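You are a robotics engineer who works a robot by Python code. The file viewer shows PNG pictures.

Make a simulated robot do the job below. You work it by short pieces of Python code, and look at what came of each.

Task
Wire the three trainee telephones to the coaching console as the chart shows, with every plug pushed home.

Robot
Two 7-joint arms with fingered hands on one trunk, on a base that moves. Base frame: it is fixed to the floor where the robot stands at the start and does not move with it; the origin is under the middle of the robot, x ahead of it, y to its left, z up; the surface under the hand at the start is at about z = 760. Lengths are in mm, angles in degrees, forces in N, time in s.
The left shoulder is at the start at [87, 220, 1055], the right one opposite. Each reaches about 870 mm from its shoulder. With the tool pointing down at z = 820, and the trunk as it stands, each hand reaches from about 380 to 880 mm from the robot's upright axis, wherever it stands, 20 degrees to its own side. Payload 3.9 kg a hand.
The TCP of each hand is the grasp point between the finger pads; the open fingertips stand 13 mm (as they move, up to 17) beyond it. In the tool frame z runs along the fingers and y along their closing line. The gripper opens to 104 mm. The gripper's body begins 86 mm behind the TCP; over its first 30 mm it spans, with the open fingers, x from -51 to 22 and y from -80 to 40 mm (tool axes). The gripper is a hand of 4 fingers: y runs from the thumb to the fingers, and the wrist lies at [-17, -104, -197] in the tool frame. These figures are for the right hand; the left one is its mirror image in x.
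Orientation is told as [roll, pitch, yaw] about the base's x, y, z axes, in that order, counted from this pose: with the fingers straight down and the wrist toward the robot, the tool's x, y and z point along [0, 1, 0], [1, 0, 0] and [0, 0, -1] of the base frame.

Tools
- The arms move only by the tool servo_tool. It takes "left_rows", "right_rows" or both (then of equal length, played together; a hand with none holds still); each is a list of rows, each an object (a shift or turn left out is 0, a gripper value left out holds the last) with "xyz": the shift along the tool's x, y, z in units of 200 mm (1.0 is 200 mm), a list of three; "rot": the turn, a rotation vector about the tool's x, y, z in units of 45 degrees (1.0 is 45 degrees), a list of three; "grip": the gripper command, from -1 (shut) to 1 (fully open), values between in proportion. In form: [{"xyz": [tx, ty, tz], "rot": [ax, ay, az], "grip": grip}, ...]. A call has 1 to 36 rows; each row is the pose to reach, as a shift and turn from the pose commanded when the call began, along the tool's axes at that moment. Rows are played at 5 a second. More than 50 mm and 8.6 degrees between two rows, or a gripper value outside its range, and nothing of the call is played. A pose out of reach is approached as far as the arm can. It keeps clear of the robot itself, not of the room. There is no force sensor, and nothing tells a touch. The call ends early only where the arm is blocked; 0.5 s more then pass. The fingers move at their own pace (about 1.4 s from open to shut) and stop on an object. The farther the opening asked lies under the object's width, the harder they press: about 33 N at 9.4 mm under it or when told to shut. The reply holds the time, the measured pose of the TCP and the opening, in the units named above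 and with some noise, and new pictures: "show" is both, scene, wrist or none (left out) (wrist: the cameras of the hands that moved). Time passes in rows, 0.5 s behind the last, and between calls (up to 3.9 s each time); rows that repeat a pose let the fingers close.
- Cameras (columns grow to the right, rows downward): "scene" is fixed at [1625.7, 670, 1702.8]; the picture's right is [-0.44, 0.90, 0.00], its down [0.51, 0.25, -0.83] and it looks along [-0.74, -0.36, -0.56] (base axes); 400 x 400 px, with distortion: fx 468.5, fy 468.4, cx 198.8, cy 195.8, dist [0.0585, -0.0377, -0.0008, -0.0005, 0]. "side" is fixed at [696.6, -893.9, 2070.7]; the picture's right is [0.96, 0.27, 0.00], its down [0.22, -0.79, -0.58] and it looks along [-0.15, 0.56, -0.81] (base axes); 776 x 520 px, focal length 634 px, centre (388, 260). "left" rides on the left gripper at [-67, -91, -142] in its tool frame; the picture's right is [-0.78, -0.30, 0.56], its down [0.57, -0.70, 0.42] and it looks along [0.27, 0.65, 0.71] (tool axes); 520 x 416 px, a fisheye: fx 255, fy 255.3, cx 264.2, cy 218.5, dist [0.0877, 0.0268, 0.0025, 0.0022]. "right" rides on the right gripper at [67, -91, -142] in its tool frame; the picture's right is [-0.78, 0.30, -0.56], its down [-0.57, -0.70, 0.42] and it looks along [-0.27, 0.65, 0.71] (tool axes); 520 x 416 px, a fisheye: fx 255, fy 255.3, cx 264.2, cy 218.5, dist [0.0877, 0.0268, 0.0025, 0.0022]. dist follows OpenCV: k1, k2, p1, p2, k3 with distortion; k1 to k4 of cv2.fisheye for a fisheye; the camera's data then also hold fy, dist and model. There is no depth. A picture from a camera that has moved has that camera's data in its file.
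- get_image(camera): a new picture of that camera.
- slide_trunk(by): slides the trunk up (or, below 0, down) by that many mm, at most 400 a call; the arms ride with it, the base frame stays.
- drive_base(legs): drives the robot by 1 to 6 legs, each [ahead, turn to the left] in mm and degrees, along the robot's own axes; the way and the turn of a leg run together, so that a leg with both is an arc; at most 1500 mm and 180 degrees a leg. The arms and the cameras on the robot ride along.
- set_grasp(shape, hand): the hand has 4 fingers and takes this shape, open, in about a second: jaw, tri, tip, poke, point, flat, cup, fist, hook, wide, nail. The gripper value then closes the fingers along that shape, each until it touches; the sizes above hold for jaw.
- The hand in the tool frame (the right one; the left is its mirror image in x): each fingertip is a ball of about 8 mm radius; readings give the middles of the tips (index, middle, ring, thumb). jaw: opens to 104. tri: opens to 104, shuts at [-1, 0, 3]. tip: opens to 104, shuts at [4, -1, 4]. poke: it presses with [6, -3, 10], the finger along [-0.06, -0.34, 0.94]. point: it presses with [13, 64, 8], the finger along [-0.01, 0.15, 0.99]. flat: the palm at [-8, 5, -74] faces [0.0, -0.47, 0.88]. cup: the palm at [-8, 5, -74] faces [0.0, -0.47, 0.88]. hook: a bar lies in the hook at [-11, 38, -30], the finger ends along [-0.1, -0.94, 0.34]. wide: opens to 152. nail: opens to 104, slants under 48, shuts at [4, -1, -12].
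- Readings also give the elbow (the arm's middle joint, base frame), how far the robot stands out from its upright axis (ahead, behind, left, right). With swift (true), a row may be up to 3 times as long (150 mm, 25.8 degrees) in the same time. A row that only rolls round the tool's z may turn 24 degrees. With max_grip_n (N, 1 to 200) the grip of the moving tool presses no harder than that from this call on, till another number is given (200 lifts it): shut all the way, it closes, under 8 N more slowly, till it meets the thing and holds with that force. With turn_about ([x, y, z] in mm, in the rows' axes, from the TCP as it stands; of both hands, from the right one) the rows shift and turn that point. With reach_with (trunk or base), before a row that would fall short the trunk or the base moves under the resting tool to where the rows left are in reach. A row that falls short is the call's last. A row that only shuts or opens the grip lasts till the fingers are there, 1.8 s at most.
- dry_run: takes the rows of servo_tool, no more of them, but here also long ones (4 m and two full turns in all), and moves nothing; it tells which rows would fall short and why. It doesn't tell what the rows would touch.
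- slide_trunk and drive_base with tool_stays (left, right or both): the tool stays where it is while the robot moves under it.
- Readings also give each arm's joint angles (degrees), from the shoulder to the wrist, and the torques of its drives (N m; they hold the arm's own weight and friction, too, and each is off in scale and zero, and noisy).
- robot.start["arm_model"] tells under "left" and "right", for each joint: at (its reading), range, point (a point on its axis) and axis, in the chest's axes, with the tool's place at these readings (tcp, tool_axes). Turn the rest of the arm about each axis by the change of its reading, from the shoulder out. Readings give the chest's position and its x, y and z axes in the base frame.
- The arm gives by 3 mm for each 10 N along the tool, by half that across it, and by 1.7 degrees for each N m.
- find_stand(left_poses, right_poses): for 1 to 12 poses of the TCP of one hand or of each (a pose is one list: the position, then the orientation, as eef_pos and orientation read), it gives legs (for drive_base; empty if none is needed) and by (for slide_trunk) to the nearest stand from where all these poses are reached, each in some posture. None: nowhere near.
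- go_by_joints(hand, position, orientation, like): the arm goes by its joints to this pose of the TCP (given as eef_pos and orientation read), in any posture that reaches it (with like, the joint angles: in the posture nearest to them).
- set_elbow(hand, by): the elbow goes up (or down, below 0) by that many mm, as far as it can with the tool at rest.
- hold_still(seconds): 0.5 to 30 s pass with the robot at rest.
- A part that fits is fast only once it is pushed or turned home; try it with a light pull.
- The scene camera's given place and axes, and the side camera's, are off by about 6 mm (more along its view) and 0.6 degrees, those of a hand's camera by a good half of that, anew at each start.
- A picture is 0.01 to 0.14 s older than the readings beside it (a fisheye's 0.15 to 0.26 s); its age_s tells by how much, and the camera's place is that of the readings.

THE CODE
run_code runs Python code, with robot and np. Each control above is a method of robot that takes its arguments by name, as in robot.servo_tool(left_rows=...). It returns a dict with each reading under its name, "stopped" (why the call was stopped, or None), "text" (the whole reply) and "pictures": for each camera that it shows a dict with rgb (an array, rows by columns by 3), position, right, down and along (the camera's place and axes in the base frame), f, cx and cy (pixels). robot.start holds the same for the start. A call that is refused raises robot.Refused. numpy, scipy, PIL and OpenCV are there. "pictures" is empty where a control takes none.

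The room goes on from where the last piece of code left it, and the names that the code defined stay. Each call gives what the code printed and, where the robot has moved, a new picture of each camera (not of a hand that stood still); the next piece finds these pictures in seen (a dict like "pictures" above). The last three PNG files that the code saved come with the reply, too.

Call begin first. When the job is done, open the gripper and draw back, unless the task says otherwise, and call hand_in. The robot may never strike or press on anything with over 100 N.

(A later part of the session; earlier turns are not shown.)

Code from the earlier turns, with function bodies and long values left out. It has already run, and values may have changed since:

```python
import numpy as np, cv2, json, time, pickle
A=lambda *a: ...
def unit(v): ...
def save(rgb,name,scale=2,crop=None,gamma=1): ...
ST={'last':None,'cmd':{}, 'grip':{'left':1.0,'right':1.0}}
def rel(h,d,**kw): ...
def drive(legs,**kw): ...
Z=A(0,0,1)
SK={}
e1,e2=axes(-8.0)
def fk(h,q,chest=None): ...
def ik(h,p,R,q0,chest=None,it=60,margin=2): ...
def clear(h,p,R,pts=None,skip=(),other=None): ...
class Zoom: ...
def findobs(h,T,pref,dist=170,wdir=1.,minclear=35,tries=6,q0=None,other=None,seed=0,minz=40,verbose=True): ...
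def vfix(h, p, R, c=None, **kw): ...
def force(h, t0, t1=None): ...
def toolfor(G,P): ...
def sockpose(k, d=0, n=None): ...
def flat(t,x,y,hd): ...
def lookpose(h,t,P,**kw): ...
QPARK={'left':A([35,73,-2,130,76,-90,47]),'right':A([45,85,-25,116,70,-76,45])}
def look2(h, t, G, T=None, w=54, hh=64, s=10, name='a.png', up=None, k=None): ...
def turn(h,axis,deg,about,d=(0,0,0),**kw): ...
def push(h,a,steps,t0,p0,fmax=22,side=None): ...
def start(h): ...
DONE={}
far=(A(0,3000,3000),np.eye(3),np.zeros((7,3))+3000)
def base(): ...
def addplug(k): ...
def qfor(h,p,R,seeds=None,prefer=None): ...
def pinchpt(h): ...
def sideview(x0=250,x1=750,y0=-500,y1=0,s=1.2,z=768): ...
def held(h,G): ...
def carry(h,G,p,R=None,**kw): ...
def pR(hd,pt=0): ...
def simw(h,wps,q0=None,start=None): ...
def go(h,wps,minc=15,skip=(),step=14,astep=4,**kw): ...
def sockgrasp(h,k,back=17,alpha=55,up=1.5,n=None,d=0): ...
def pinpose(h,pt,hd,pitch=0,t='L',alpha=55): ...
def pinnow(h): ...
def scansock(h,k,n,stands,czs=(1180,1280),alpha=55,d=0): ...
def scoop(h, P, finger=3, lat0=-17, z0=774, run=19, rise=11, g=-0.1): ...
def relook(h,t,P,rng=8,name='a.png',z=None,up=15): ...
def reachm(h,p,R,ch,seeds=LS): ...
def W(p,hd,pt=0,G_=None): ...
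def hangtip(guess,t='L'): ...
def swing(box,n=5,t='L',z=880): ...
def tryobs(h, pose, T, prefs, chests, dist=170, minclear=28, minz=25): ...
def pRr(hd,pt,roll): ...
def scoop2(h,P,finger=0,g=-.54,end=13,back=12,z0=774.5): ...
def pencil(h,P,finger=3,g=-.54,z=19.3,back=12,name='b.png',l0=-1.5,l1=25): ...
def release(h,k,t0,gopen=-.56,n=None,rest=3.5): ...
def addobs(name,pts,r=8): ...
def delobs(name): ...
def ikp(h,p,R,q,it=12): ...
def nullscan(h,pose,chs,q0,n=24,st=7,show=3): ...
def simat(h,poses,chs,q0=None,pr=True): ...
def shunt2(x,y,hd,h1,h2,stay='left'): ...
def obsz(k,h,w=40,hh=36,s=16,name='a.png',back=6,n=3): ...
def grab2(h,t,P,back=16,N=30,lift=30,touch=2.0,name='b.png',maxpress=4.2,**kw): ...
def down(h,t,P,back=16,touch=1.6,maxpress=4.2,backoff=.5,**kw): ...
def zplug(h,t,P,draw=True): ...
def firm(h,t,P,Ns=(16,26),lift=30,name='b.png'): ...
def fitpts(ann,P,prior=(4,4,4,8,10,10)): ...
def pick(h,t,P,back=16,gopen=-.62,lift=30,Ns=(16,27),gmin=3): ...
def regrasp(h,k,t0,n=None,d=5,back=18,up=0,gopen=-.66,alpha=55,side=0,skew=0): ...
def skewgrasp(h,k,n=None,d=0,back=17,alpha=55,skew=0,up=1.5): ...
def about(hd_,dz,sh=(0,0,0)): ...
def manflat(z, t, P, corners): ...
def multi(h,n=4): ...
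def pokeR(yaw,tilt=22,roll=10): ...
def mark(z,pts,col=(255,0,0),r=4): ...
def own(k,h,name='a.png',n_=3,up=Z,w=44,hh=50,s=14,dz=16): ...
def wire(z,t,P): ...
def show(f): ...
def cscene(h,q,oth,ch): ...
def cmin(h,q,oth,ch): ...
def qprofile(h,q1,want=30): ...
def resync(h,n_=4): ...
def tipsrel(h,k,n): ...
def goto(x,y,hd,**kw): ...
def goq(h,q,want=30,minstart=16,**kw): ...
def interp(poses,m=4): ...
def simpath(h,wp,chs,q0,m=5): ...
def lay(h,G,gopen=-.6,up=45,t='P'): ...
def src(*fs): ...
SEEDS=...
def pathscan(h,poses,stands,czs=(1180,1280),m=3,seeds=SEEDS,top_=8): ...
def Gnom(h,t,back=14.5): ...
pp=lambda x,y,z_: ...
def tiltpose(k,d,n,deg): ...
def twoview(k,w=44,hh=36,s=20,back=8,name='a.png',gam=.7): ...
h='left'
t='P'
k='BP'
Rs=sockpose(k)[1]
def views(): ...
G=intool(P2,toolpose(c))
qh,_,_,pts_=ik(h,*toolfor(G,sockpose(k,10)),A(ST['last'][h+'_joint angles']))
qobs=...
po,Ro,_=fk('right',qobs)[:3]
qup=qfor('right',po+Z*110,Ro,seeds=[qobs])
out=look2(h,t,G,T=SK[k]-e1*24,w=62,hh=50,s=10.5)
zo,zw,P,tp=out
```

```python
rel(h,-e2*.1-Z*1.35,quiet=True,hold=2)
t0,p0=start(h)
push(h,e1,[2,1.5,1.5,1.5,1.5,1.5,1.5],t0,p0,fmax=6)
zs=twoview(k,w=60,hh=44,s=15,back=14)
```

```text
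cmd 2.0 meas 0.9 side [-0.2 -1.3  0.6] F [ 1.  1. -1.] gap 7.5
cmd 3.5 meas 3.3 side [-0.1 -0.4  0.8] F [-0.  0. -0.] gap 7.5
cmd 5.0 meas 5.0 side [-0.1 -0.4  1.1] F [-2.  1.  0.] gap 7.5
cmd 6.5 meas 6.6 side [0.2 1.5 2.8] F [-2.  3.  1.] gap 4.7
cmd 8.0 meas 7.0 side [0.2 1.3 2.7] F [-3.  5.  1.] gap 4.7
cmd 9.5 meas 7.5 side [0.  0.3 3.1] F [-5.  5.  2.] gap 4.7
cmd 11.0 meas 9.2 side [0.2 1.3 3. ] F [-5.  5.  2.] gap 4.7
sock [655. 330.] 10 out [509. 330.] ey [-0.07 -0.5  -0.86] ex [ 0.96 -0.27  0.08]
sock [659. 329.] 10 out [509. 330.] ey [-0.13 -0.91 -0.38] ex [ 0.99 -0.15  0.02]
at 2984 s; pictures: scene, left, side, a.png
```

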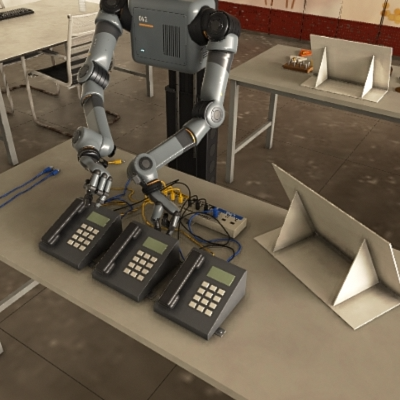

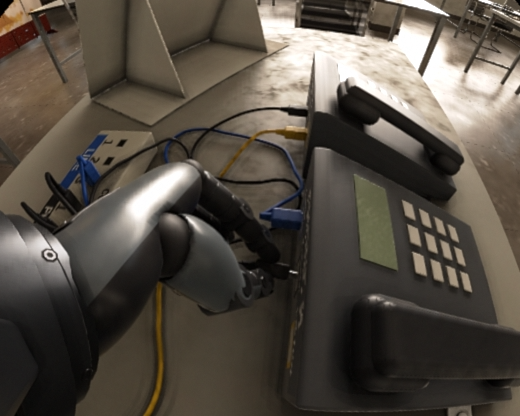

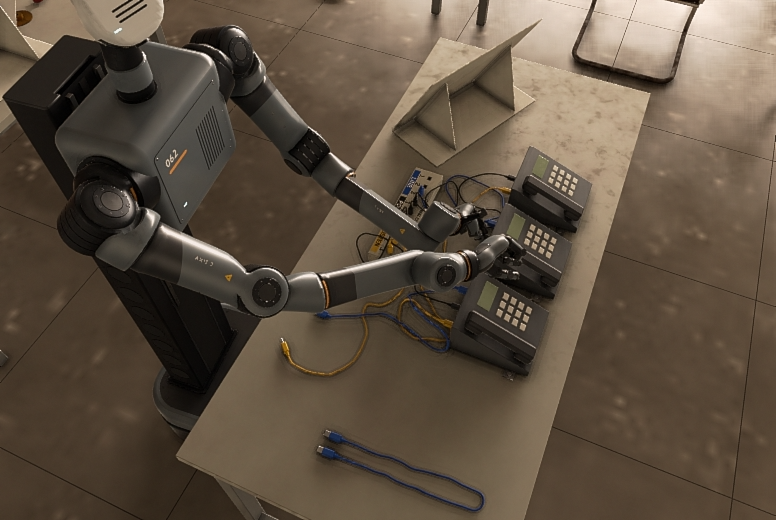

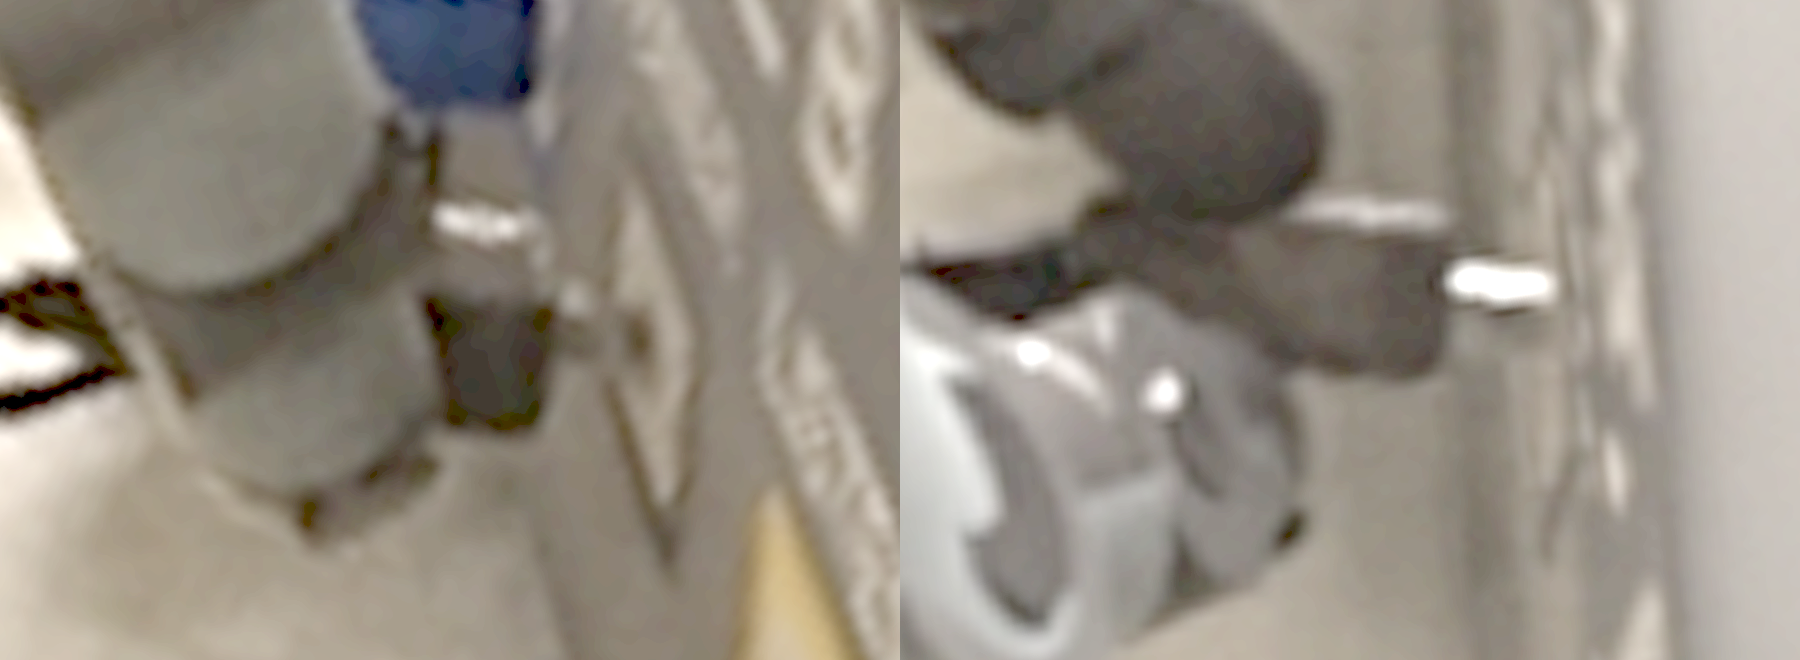

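```python
rel(h,-Z*.6,quiet=True,hold=1)
for i in range(7):
    push(h,e1,[1.5],t0,p0,fmax=14)
    if ST['last'][h+'_finger_gap']<3 or -force(h,t0)@e1>15: break
zs=twoview(k,w=60,hh=44,s=15,back=14)
```

```text
cmd 12.5 meas 9.5 side [0.3 1.8 2.9] F [-5.  6.  1.] gap 4.7
cmd 14.0 meas 10.4 side [0.3 2.1 2.7] F [-7.  6.  2.] gap 4.7
cmd 15.5 meas 10.9 side [0.2 1.4 2.1] F [-9.  6.  3.] gap 4.7
cmd 17.0 meas 12.2 side [0.3 2.1 2.2] F [-9.  7.  3.] gap 4.7
cmd 18.5 meas 12.4 side [0.3 2.  3. ] F [-11.   6.   3.] gap 4.7
cmd 20.0 meas 14.2 side [0.2 1.5 3.4] F [-13.   6.   4.] gap 4.7
cmd 21.5 meas 15.3 side [0.3 2.4 3.1] F [-13.   7.   3.] gap 4.7
sock [655. 329.] 10 out [509. 330.] ey [-0.07 -0.5  -0.86] ex [ 0.96 -0.28  0.08]
sock [660. 330.] 10 out [510. 329.] ey [-0.13 -0.92 -0.38] ex [ 0.99 -0.13 -0.01]
at 2989 s; pictures: scene, left, side, a.png
```

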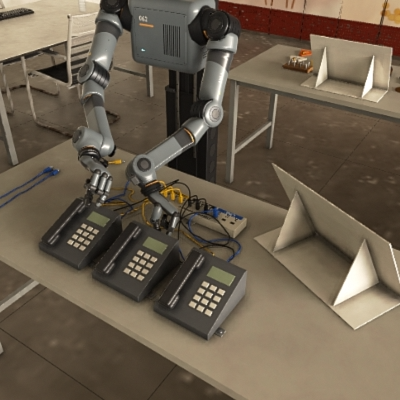

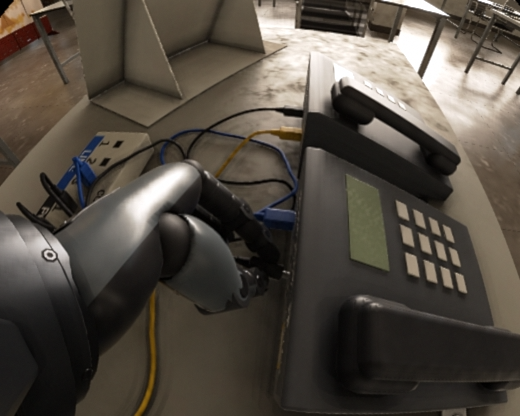

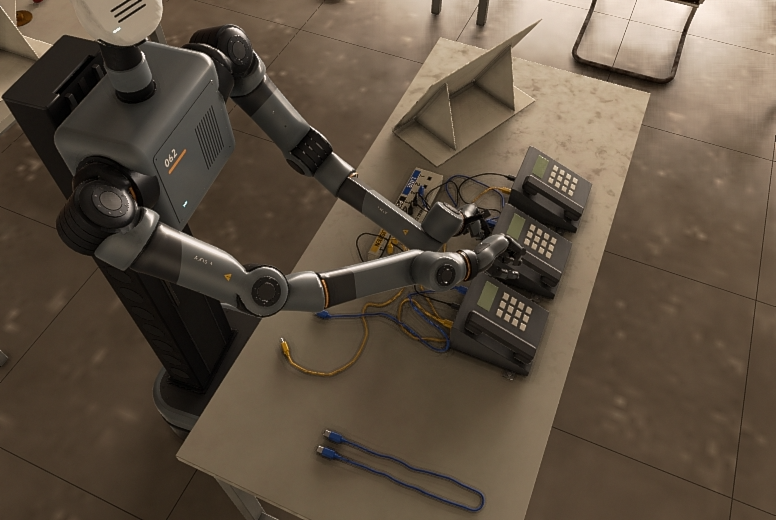

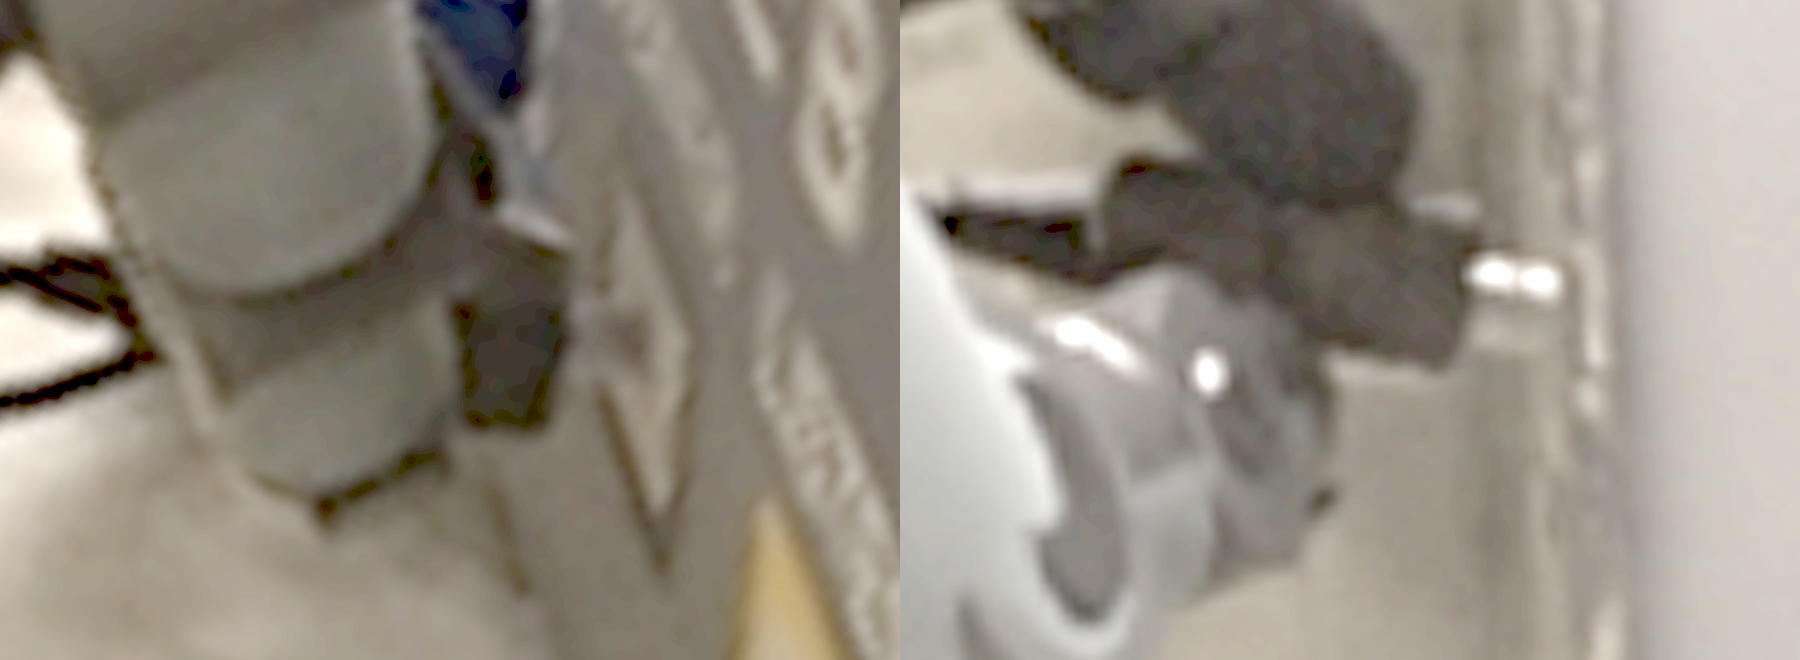

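```python
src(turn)
rel(h,-e1*3.5,quiet=True,hold=1,step=1.5); print(force(h,t0))
turn(h,Z,6,SK[k]+e1*1,d=-Z*.5,astep=1.5)
print(force(h,t0),ST['last']['left_finger_gap'])
zs=twoview(k,w=60,hh=44,s=15,back=14)
```

```text
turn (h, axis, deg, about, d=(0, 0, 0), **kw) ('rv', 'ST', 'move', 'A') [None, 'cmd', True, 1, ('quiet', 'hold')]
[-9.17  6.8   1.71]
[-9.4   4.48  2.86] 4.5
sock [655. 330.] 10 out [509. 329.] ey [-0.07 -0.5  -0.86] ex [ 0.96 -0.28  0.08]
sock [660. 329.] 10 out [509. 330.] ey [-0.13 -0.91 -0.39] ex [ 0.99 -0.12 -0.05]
at 2992 s; pictures: scene, left, side, a.png
```

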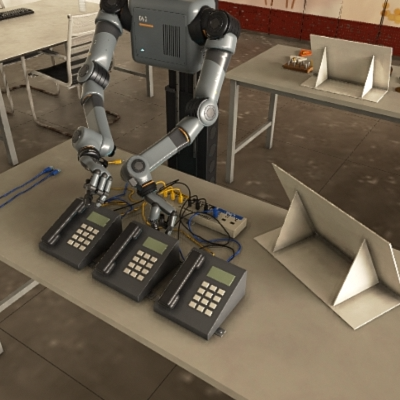

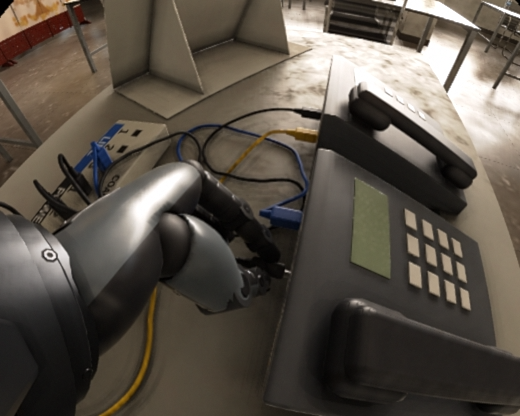

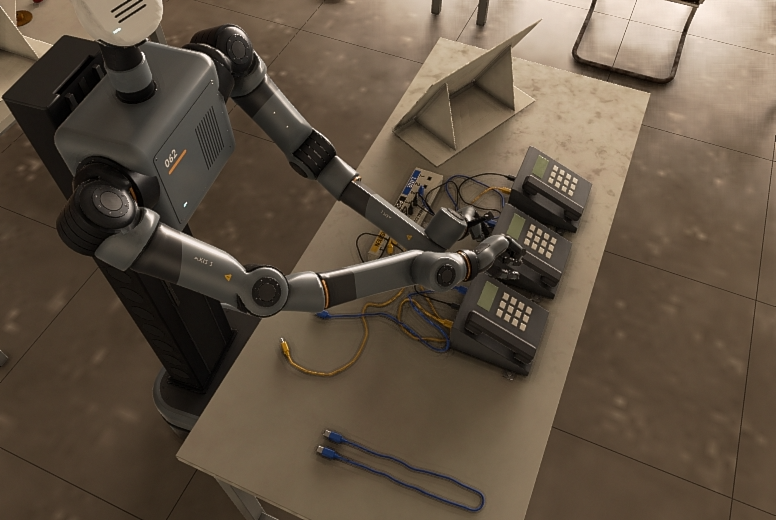

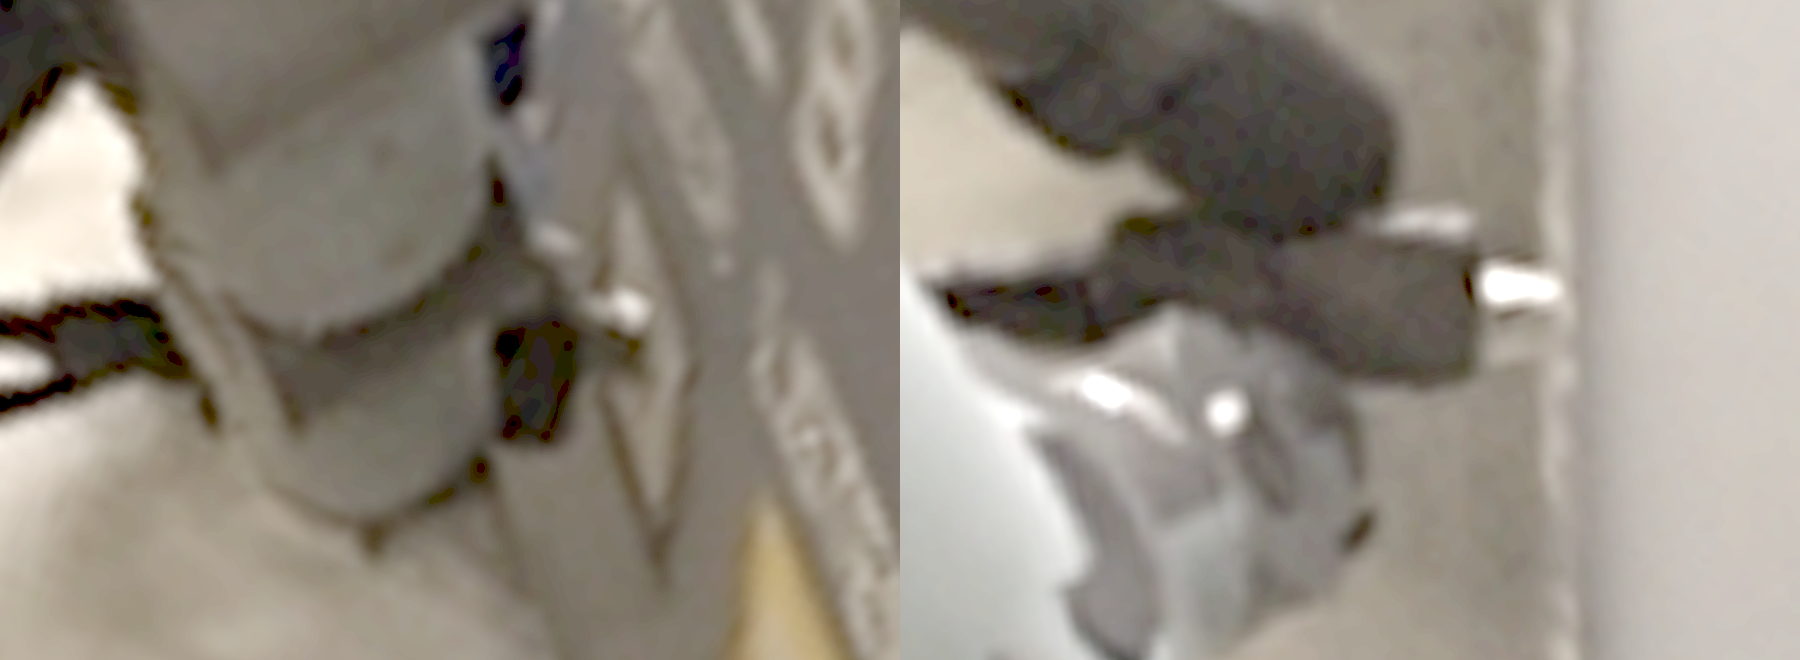

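```python
for i in range(6):
    push(h,e1,[1.4],t0,p0,fmax=16)
    if ST['last'][h+'_finger_gap']<3 or -force(h,t0)@e1>16.5: break
zs=twoview(k,w=60,hh=44,s=15,back=14)
```

```text
cmd 19.6 meas 14.3 side [-0.1 -0.5  2.6] F [-10.   6.   3.] gap 4.5
cmd 21.0 meas 18.1 side [0.1 0.7 1.8] F [-8.  4.  3.] gap 4.5
cmd 22.4 meas 18.9 side [-0.3 -2.   2.5] F [-9.  5.  2.] gap 4.5
cmd 23.8 meas 19.1 side [-0.3 -2.   2.4] F [-10.   5.   2.] gap 4.5
cmd 25.2 meas 19.3 side [-0.3 -2.   2.3] F [-12.   4.   1.] gap 4.5
cmd 26.6 meas 20.4 side [-0.2 -1.8  2.8] F [-15.   4.   4.] gap 2.6
sock [655. 330.] 10 out [509. 329.] ey [-0.07 -0.5  -0.86] ex [ 0.96 -0.28  0.08]
sock [660. 330.] 10 out [509. 330.] ey [-0.13 -0.91 -0.39] ex [ 0.99 -0.11 -0.08]
at 2997 s; pictures: scene, left, side, a.png
```

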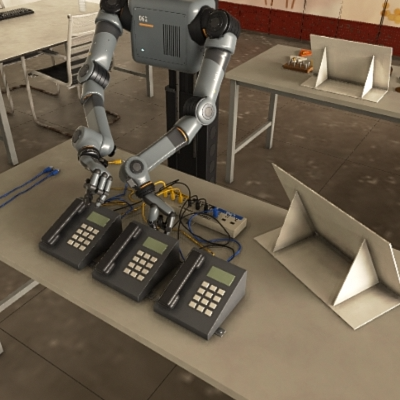

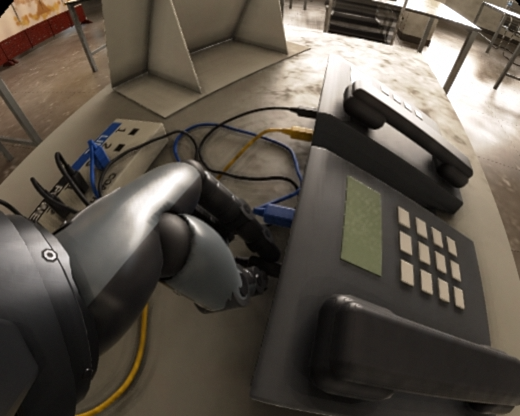

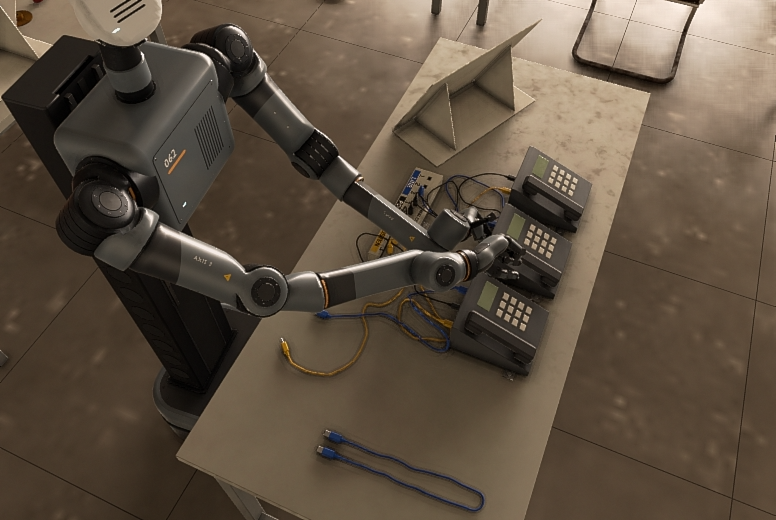

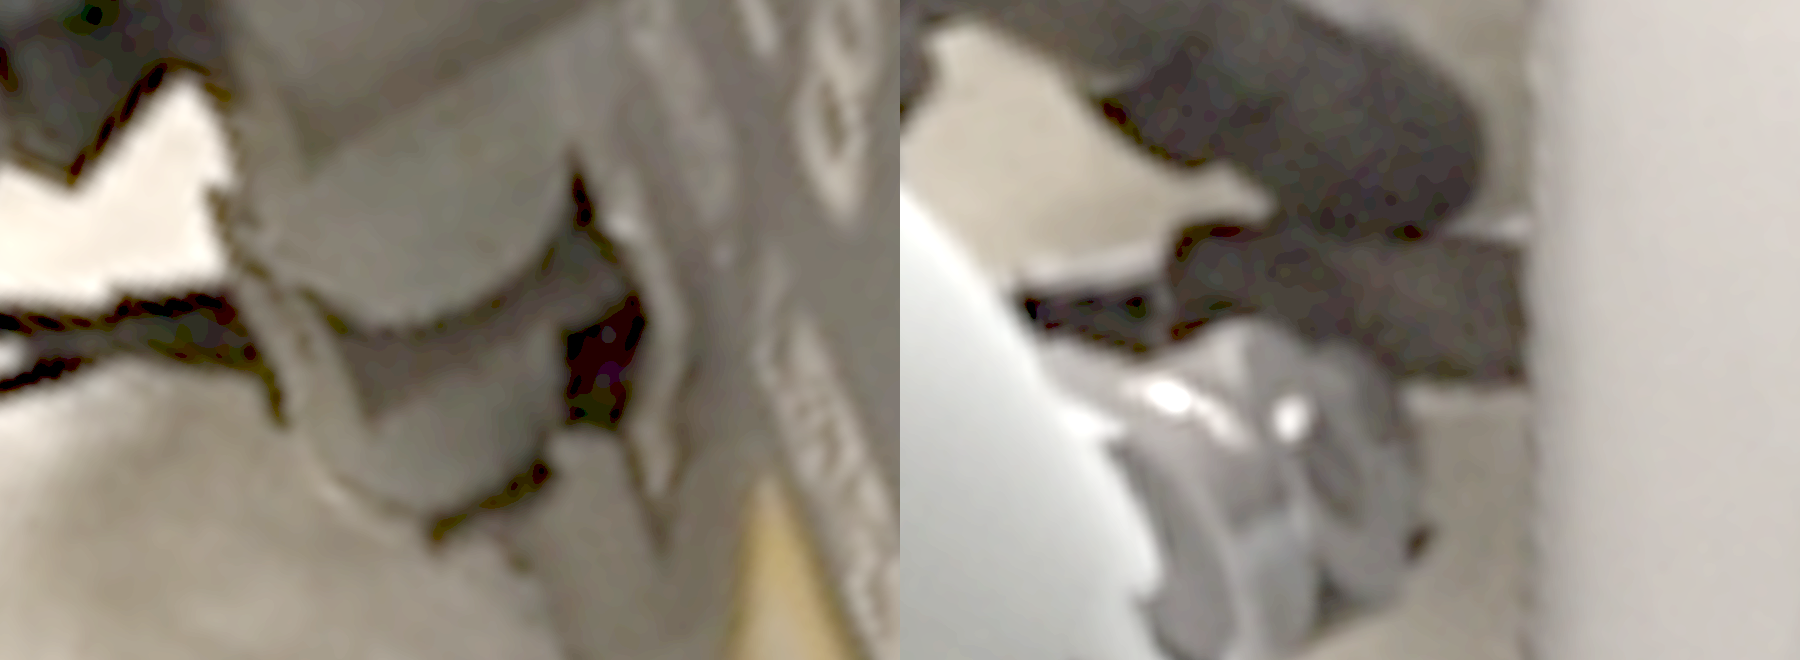

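```python
release(h,k,t0,gopen=-.64)
print(force(h,t0))
rel(h,Z*24-e1*3,step=4,quiet=True,hold=1)
turn(h,Z,-10,SK[k]-e1*15,d=Z*10+e2*8,astep=3)
c=multi(h,4); print((c['position']-SK[k])@e1)
zs=twoview(k,w=60,hh=44,s=15,back=14)
```

```text
F before opening [-0.12  5.87  1.11]
open 20.2
[-5.46 -0.01 -3.47]
-17.053555433698588
sock [655. 329.] 10 out [509. 330.] ey [-0.07 -0.5  -0.87] ex [ 0.96 -0.27  0.08]
sock [659. 329.] 10 out [509. 330.] ey [-0.13 -0.94 -0.32] ex [ 0.99 -0.14  0.01]
at 3006 s; pictures: scene, left, side, a.png
```

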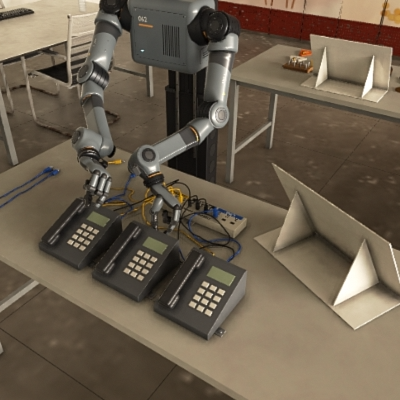

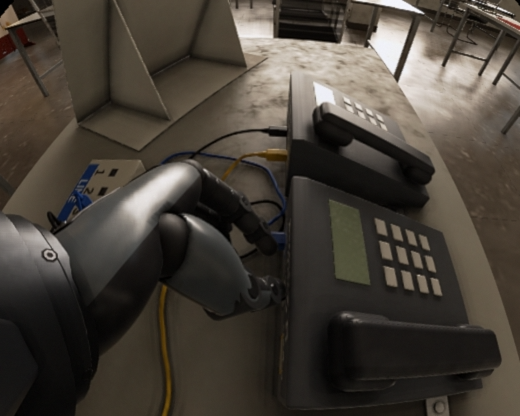

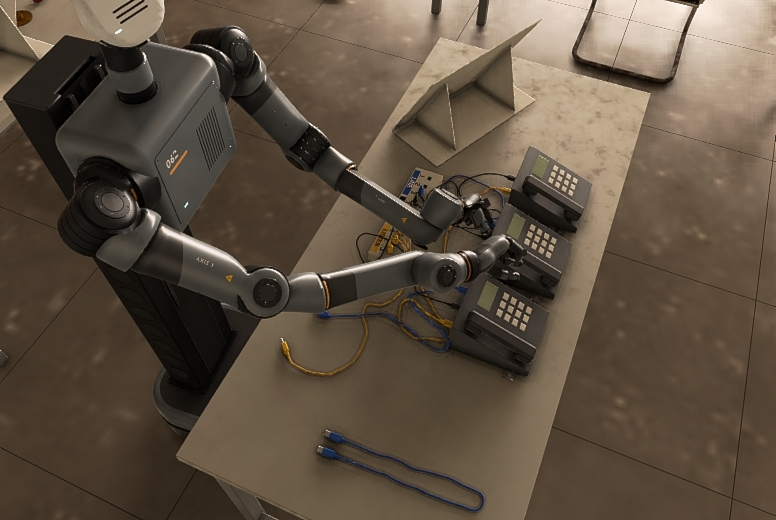

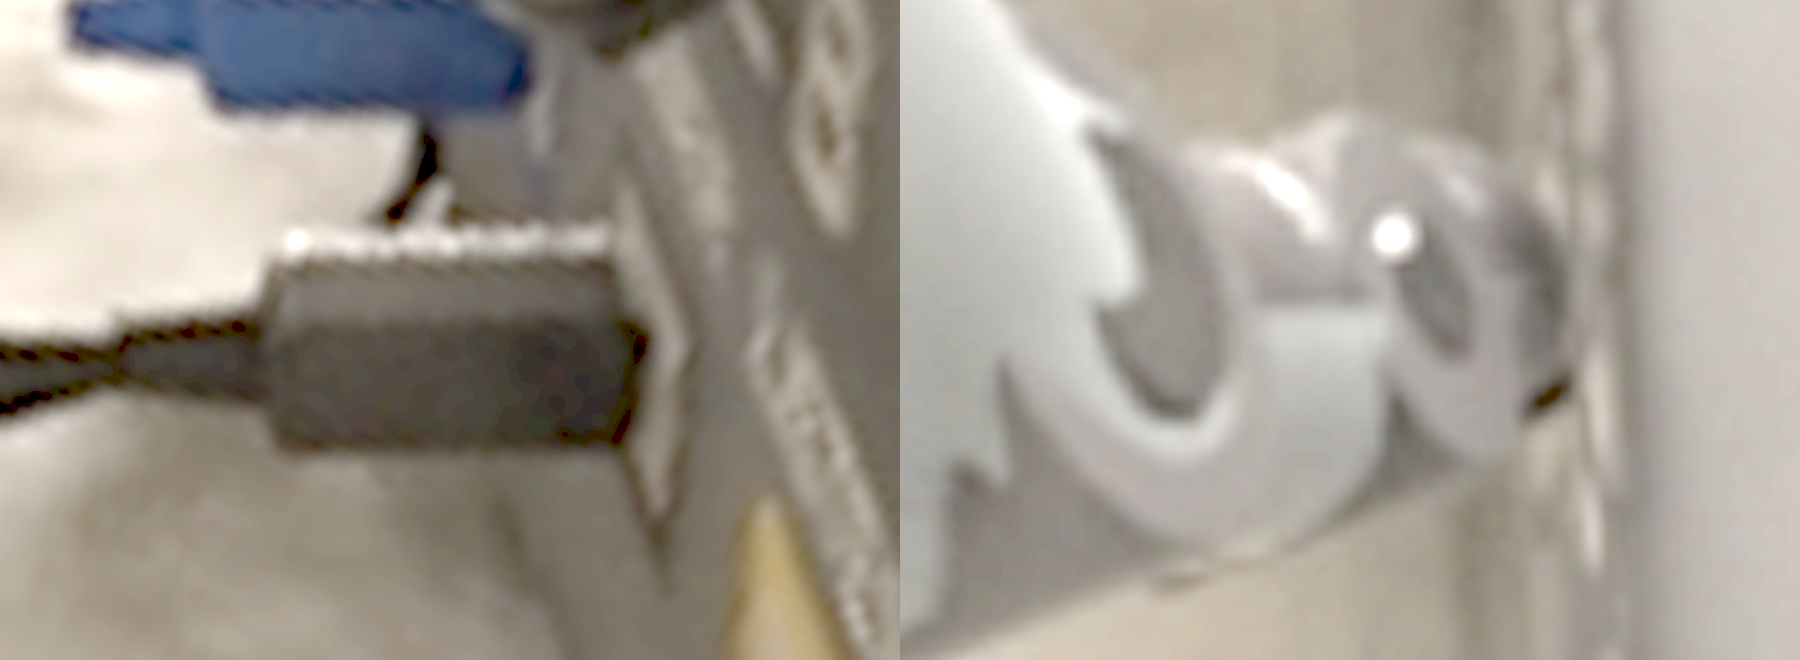

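```python
rel(h,-e1*6+Z*4,quiet=True,step=4); rel(h,-e2*24,quiet=True,step=6,hold=1)
c=multi(h,4); print((c['position']-SK[k])@e1)
z=Zoom(c,SK[k]-e1*14+e2*20,w=70,h=100,s=11,up=unit(np.cross(-e1,c['position']-SK[k]))*-1); save(z.im,'a.png',scale=1,gamma=.7)
```

```text
-21.99996915901965
at 3009 s; pictures: scene, left, side, a.png
```

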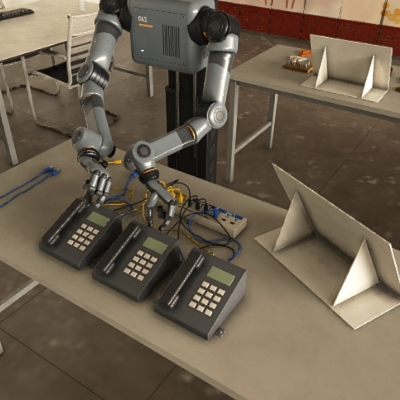

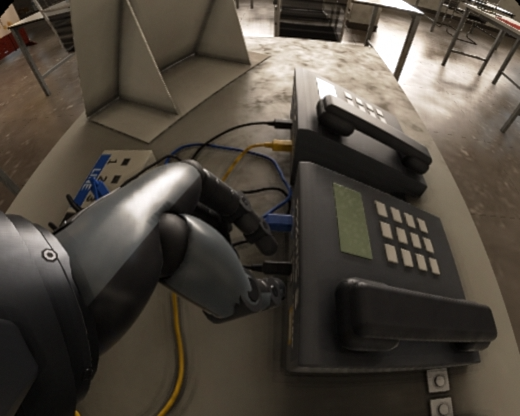

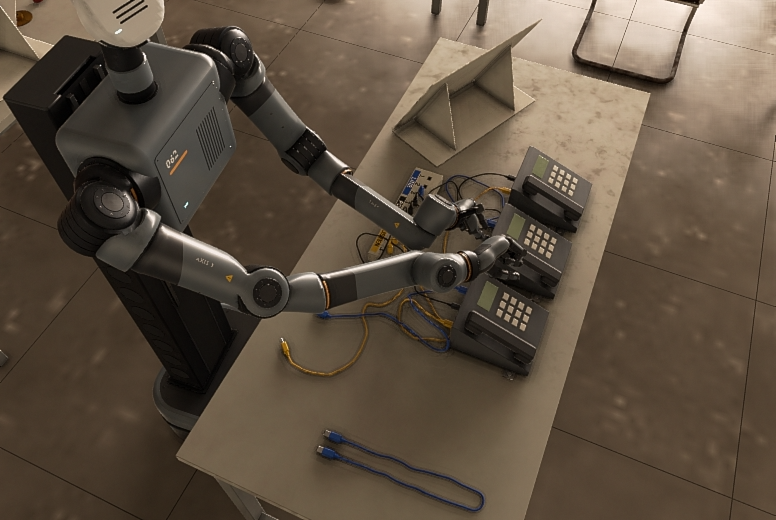

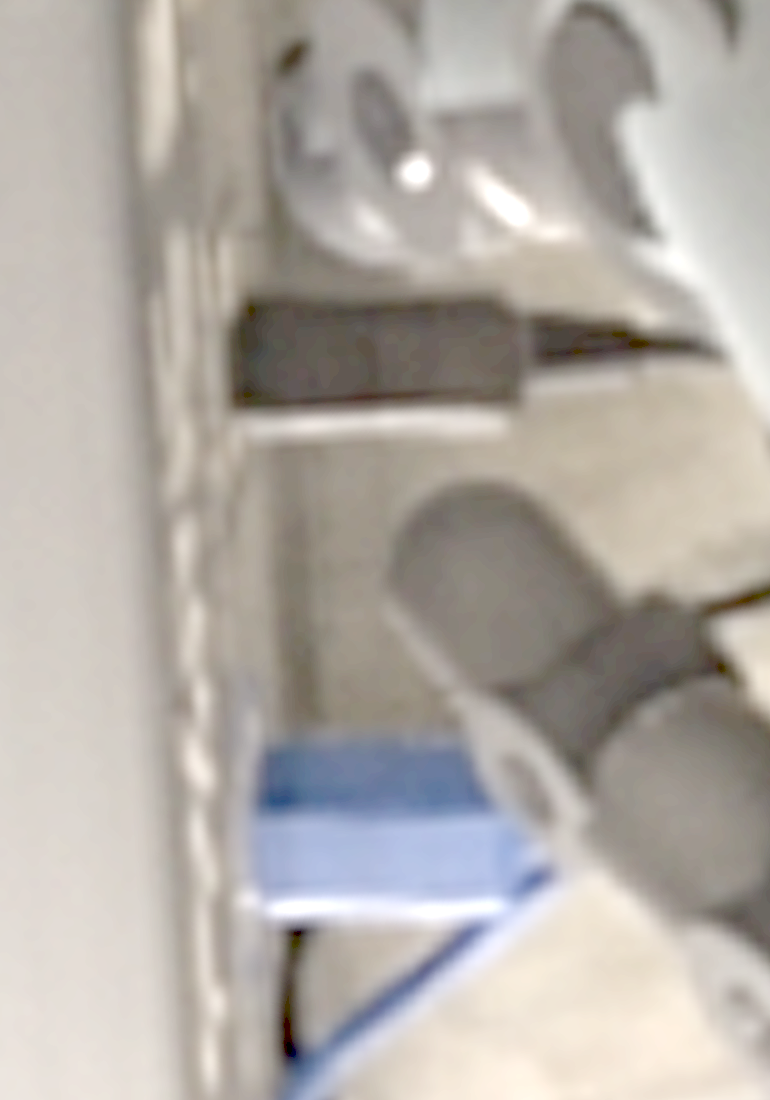

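```python
DONE['BP']='K3a'; addplug('BP')
pl,Rl=ST['cmd']['left']; pr_,Rr_=ST['cmd']['right']
go('right',[(pr_+Z*120,Rr_)],minc=22)
go('left',[(pl-e1*10+Z*30,Rl),(pl-e1*20+Z*140,Rl)],minc=3,skip=('plugBP',))
goq('right',QPARK['right']); goq('left',QPARK['left'])
h='right'; t='L'; k='KL2'; n=-e1
Gn=Gnom(h,t,16); P=flat(t,456,-481,175)
print(sockpose(k)[1],sockpose(k,0,n)[1])
print({a:v for a,v in clear(h,*toolfor(Gn,sockpose(k,0,n)),other=far).items() if v[0]<45})
r1=pathscan(h,[lookpose(h,t,P),toolfor(Gn,P),W((450,-440,950),175,-20,Gn),W((450,-300,1080),175,-50,Gn)],[(x,y,hd) for x in (-100,-30) for y in (-300,-200,-100) for hd in (-10,10,30)],czs=(1280,),m=1,top_=10)
r2=pathscan(h,[toolfor(Gn,sockpose(k,250,n)),toolfor(Gn,sockpose(k,100,n)),toolfor(Gn,sockpose(k,0,n))],[(x,y,hd) for x in (-30,20) for y in (-100,0,100) for hd in (0,15,30)],czs=(1280,),m=1,top_=10)
```

```text
sim right err 0 margin 29 [ 61.  16. -63.  65.  16. -16.   2.] {'other': (30, 'hand4/hand19')}
right t 3010.8 pos [ 760.7  -71.8 1052.9] rpy [-47.  -21.7  79.3] gap 14.0 err [ 0.65 -1.83 -1.37] [-0.03  0.21 -0.15] 
   q [ 60.2  15.8 -61.9  65.3  18.  -16.8  -0.9] elbow [ 342.7 -424.4 1153.6] stopped None
sim left err 0 margin 16 [ 22.   5. -10.  91. -33. -99. 126.] {'phoneB': (14, 'hand5'), 'hsB': (28, 'hand5')}
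left t 3013.4 pos [644.9  83.9 979.4] rpy [-34.4   7.8 103.1] gap 20.6 err [ 1.96 -1.22 -0.98] [-0.05  0.2   0.1 ] 
   q [  22.6   13.   -17.3   92.   -23.9 -102.7  132.4] elbow [ 232.5   69.4 1026.6] stopped None
goq guard start 51 goal 325 worst 51 z 1054/1229 min 1054
goq vias 0 clear 30
right t 3017.5 pos [ 591.6 -538.  1227.4] rpy [-0.1 -4.1 -4.9] gap 14.0 err [ 1.22 -1.83  0.3 ] [ 0.16 -0.31  0.21] 
   q [ 43.3  83.9 -22.8 116.   69.2 -76.6  44.4] elbow [ 175.7 -687.2 1288.1] stopped None
right clear {}
goq guard start 72 goal 146 worst 72 z 979/1255 min 979
off plan [ 29.  43. -10. 111.  26. -96.  90.] [34.0, 68.0, -26.4, 114.2, 44.2, -83.3, 107.2]
goq vias 0 clear 30
left t 3024.3 pos [ 535.    29.5 1257.8] rpy [-6.8 -2.7 -9.5] gap 20.6 err [-0.37 -0.87  0.04] [ 0.31 -0.02  0.15] 
   q [ 35.6  82.8  -5.2 130.3  81.4 -82.   48.6] elbow [ 207.2  305.8 1276.7] stopped None
left clear {}
[[-0.   -0.14 -0.99]
 [-0.   -0.99  0.14]
 [-1.    0.    0.  ]] [[-0.   -0.14 -0.99]
 [-0.   -0.99  0.14]
 [-1.    0.    0.  ]]
{'console': (6, 'hand5'), 'plugKL3': (-4, 'hand5'), 'archB': (18, 'hand12'), 'plugKP2': (42, 'hand7'), 'plugKP1': (23, 'hand6'), 'table': (36, 'hand18')}
(11, (-100, -300, 30), 1280, [34, 54, -77, 16, -24, 84, 95], [1, 133, -27, 133, 6, 2, 86])
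(11, (-30, -200, 30), 1280, [6, 58, -16, 32, -68, 90, 96], [-39, 57, 44, 132, -92, 64, 142])
(4, (-100, -300, 30), 1280, [26, 55, -26, 41, 109, -84, -59], [-24, 94, 18, 140, 68, -41, 10])
(2, (-100, -300, 30), 1280, [29, 58, -38, 40, 120, -81, -61], [16, 124, -33, 142, 62, -15, 29])
(2, (-30, -300, 10), 1280, [39, 46, -48, 55, 111, -78, -50], [40, 74, -43, 142, 57, -55, 15])
(2, (-30, -200, 30), 1280, [31, 75, -103, 45, 1, 75, 81], [71, 144, -101, 140, -47, 22, 112])
(32, (-30, -100, 30), 1280, [46, 24, -66, 102, -20, -79, 27], [40, 13, -85, 61, -39, -60, 62])
(32, (-30, 0, 15), 1280, [45, 24, -71, 109, -20, -72, 23], [38, 15, -89, 69, -45, -54, 60])
(31, (20, -100, 30), 1280, [41, 17, -66, 104, -26, -84, 23], [36, 11, -86, 65, -40, -66, 59])
(31, (20, 0, 15), 1280, [37, 18, -71, 113, -27, -77, 18], [34, 14, -90, 74, -48, -59, 57])
(28, (-30, 100, 0), 1280, [47, 28, -76, 115, -17, -63, 22], [39, 18, -92, 73, -53, -44, 62])
(26, (-30, -100, 30), 1280, [34, 13, -55, 99, -30, -73, 13], [22, 3, -56, 57, -65, -46, 49])
(25, (-30, 0, 30), 1280, [14, 18, -46, 118, -34, -69, 1], [2, 11, -43, 78, -74, -37, 42])
(25, (20, -100, 30), 1280, [31, 9, -58, 102, -35, -78, 13], [18, 3, -60, 62, -65, -52, 48])
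(25, (20, 0, 15), 1280, [23, 8, -62, 111, -35, -70, 3], [6, 3, -57, 70, -77, -37, 42])
(24, (-30, 0, 15), 1280, [28, 12, -58, 107, -29, -67, 5], [12, 2, -52, 65, -76, -32, 43])
at 3024 s; pictures: scene, right, left, side
```

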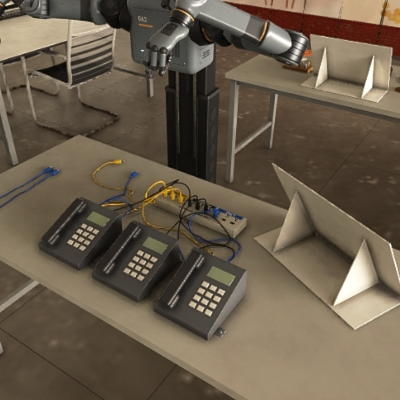

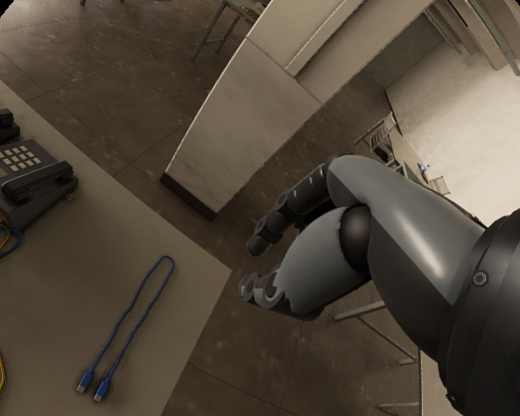

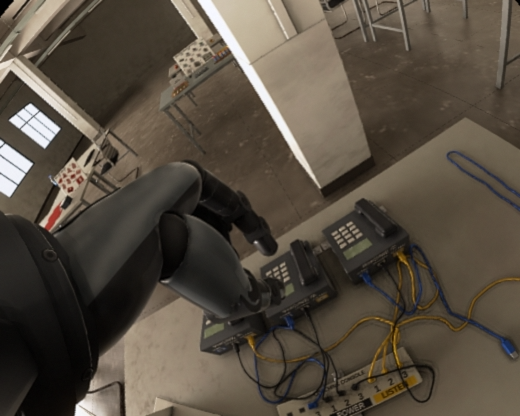

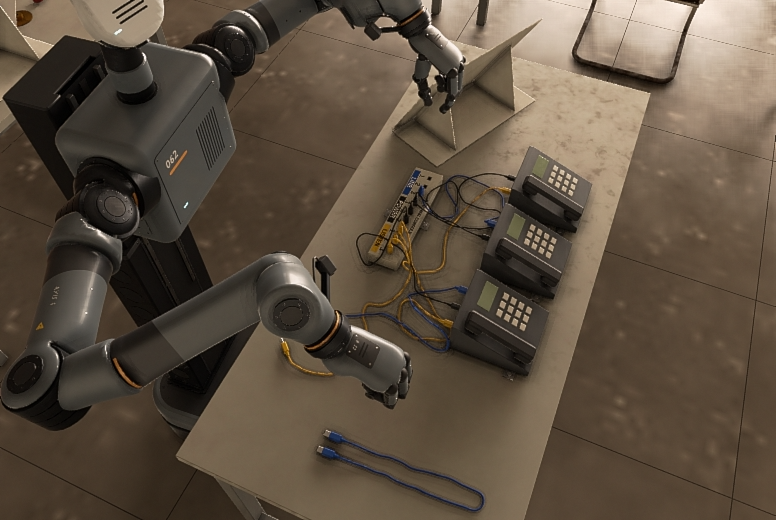

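```python
poses=[lookpose(h,t,P),toolfor(Gn,P),W((455,-470,860),170,0,Gn),W((465,-420,960),130,0,Gn),W((480,-320,1040),100,5,Gn),W((490,-150,1080),100,-15,Gn)]
r1=pathscan(h,poses,[(x,y,hd) for x in (-100,-30,20) for y in (-350,-250,-150) for hd in (0,15,30)],czs=(1200,1280),m=2,top_=12,seeds=SEEDS[:4]+[[18,65,-29,82,112,-79,-42]])
```

```text
(15, (-30, -350, 0), 1280, [54, 25, -55, 36, 108, -78, -52], [59, 11, -59, 102, 25, -92, 95])
(13, (-100, -350, 15), 1200, [47, 48, -45, 52, 112, -82, -44], [60, 26, -42, 104, 33, -99, 90])
(12, (-100, -350, 15), 1200, [47, 49, -47, 52, 114, -82, -44], [73, 42, -59, 107, 49, -87, 103])
(12, (-100, -250, 15), 1200, [49, 49, -43, 35, 112, -92, -57], [51, 43, -36, 119, 40, -97, 89])
(10, (-100, -250, 15), 1200, [49, 50, -44, 35, 113, -91, -57], [65, 60, -54, 121, 54, -83, 100])
(10, (-30, -350, 0), 1200, [54, 40, -58, 62, 113, -77, -38], [72, 15, -56, 104, 38, -96, 99])
(8, (-100, -350, 30), 1280, [25, 54, -26, 50, 108, -80, -52], [34, 35, -30, 117, 19, -99, 88])
(7, (-100, -250, 30), 1280, [33, 50, -13, 20, 93, -93, -71], [19, 48, -19, 130, 27, -95, 85])
(7, (-100, -250, 30), 1280, [33, 50, -13, 20, 93, -93, -71], [28, 73, -32, 132, 41, -81, 102])
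(7, (-30, -250, 0), 1200, [53, 45, -55, 53, 115, -85, -49], [61, 29, -49, 119, 40, -98, 94])
(7, (-30, -150, 0), 1200, [57, 35, -38, 21, 97, -100, -68], [51, 45, -40, 130, 46, -95, 87])
(6, (20, -350, 0), 1280, [45, 39, -60, 65, 110, -70, -41], [55, 10, -61, 110, 21, -98, 98])
at 3024 s; pictures: none, as the robot has not moved
```

```python
poses=[lookpose(h,t,P),toolfor(Gn,P),W((455,-470,860),170,0,Gn),W((470,-430,940),135,-10,Gn)]
r1=pathscan(h,poses,[(x,y,hd) for x in (-20,20,50) for y in (-260,-220,-180) for hd in (5,15,25)],czs=(1220,1280),m=1,top_=14,seeds=[[18,65,-29,82,112,-79,-42],[50,35,-50,50,110,-78,-48]])
print()
r2=pathscan(h,[toolfor(Gn,sockpose(k,200,n)),toolfor(Gn,sockpose(k,0,n))],[(x,y,hd) for x in (20,50) for y in (-220,-180,-140) for hd in (25,40)],czs=(1220,1280),m=1,top_=10,seeds=[[40,13,-85,61,-39,-60,62]])
```

```text
(27, (-20, -220, 5), 1280, [45, 40, -47, 37, 108, -86, -62], [9, 81, -26, 117, 95, -43, 7])
(27, (-20, -180, 15), 1280, [30, 54, -36, 45, 111, -87, -64], [-33, 92, 8, 115, 117, -36, -10])
(26, (-20, -180, 5), 1220, [44, 52, -48, 50, 115, -89, -58], [15, 97, -30, 116, 118, -41, -3])
(25, (-20, -180, 5), 1220, [44, 52, -47, 50, 113, -89, -57], [2, 88, -12, 116, 108, -48, 1])
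(24, (-20, -260, 5), 1280, [43, 41, -48, 47, 109, -82, -55], [13, 78, -32, 120, 86, -43, 16])
(24, (-20, -220, 15), 1280, [28, 55, -36, 54, 111, -83, -58], [-23, 98, -4, 120, 114, -28, -2])
(24, (-20, -220, 15), 1280, [29, 56, -39, 54, 113, -82, -58], [1, 107, -31, 120, 128, -22, -11])
(24, (20, -180, 5), 1280, [35, 51, -45, 53, 110, -85, -60], [-7, 89, -15, 120, 106, -39, -2])
(23, (-20, -220, 5), 1220, [42, 52, -47, 58, 113, -86, -51], [8, 87, -18, 121, 101, -46, 10])
(23, (-20, -180, 15), 1220, [25, 64, -32, 61, 115, -88, -55], [-34, 77, 24, 120, 103, -54, 0])
(23, (-20, -180, 25), 1280, [10, 61, -18, 54, 110, -87, -63], [-43, 55, 31, 119, 93, -60, -7])
(23, (20, -180, 5), 1280, [36, 51, -47, 53, 112, -84, -60], [8, 98, -33, 120, 116, -31, -7])
(22, (-20, -220, 5), 1220, [43, 53, -49, 58, 114, -85, -52], [20, 95, -34, 121, 109, -39, 7])
(21, (20, -180, 5), 1220, [34, 60, -43, 67, 114, -85, -52], [-17, 97, 1, 123, 115, -40, -2])

(32, (20, -140, 40), 1280, [37, 22, -65, 99, -30, -83, 30], [35, 15, -81, 65, -39, -69, 60])
(30, (20, -180, 40), 1280, [44, 18, -69, 91, -25, -82, 34], [40, 7, -83, 54, -35, -67, 62])
(29, (50, -140, 40), 1280, [34, 18, -65, 100, -33, -85, 28], [33, 12, -81, 66, -40, -72, 59])
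(28, (20, -220, 40), 1220, [55, 15, -68, 87, -16, -85, 32], [46, 6, -81, 57, -28, -69, 55])
(28, (20, -180, 40), 1220, [46, 18, -63, 96, -22, -87, 27], [40, 13, -78, 69, -33, -72, 52])
(28, (50, -180, 40), 1280, [42, 15, -69, 91, -28, -85, 33], [39, 5, -83, 56, -36, -70, 61])
(27, (20, -140, 40), 1220, [39, 20, -60, 105, -27, -87, 22], [35, 19, -76, 78, -36, -73, 50])
(26, (50, -220, 40), 1220, [54, 12, -68, 88, -18, -88, 31], [45, 4, -81, 59, -29, -72, 55])
(25, (20, -140, 25), 1220, [54, 9, -72, 93, -18, -82, 29], [44, 3, -85, 64, -33, -66, 52])
(25, (50, -180, 40), 1220, [44, 13, -63, 96, -26, -89, 25], [39, 10, -79, 70, -34, -75, 51])
at 3024 s; pictures: none, as the robot has not moved
```

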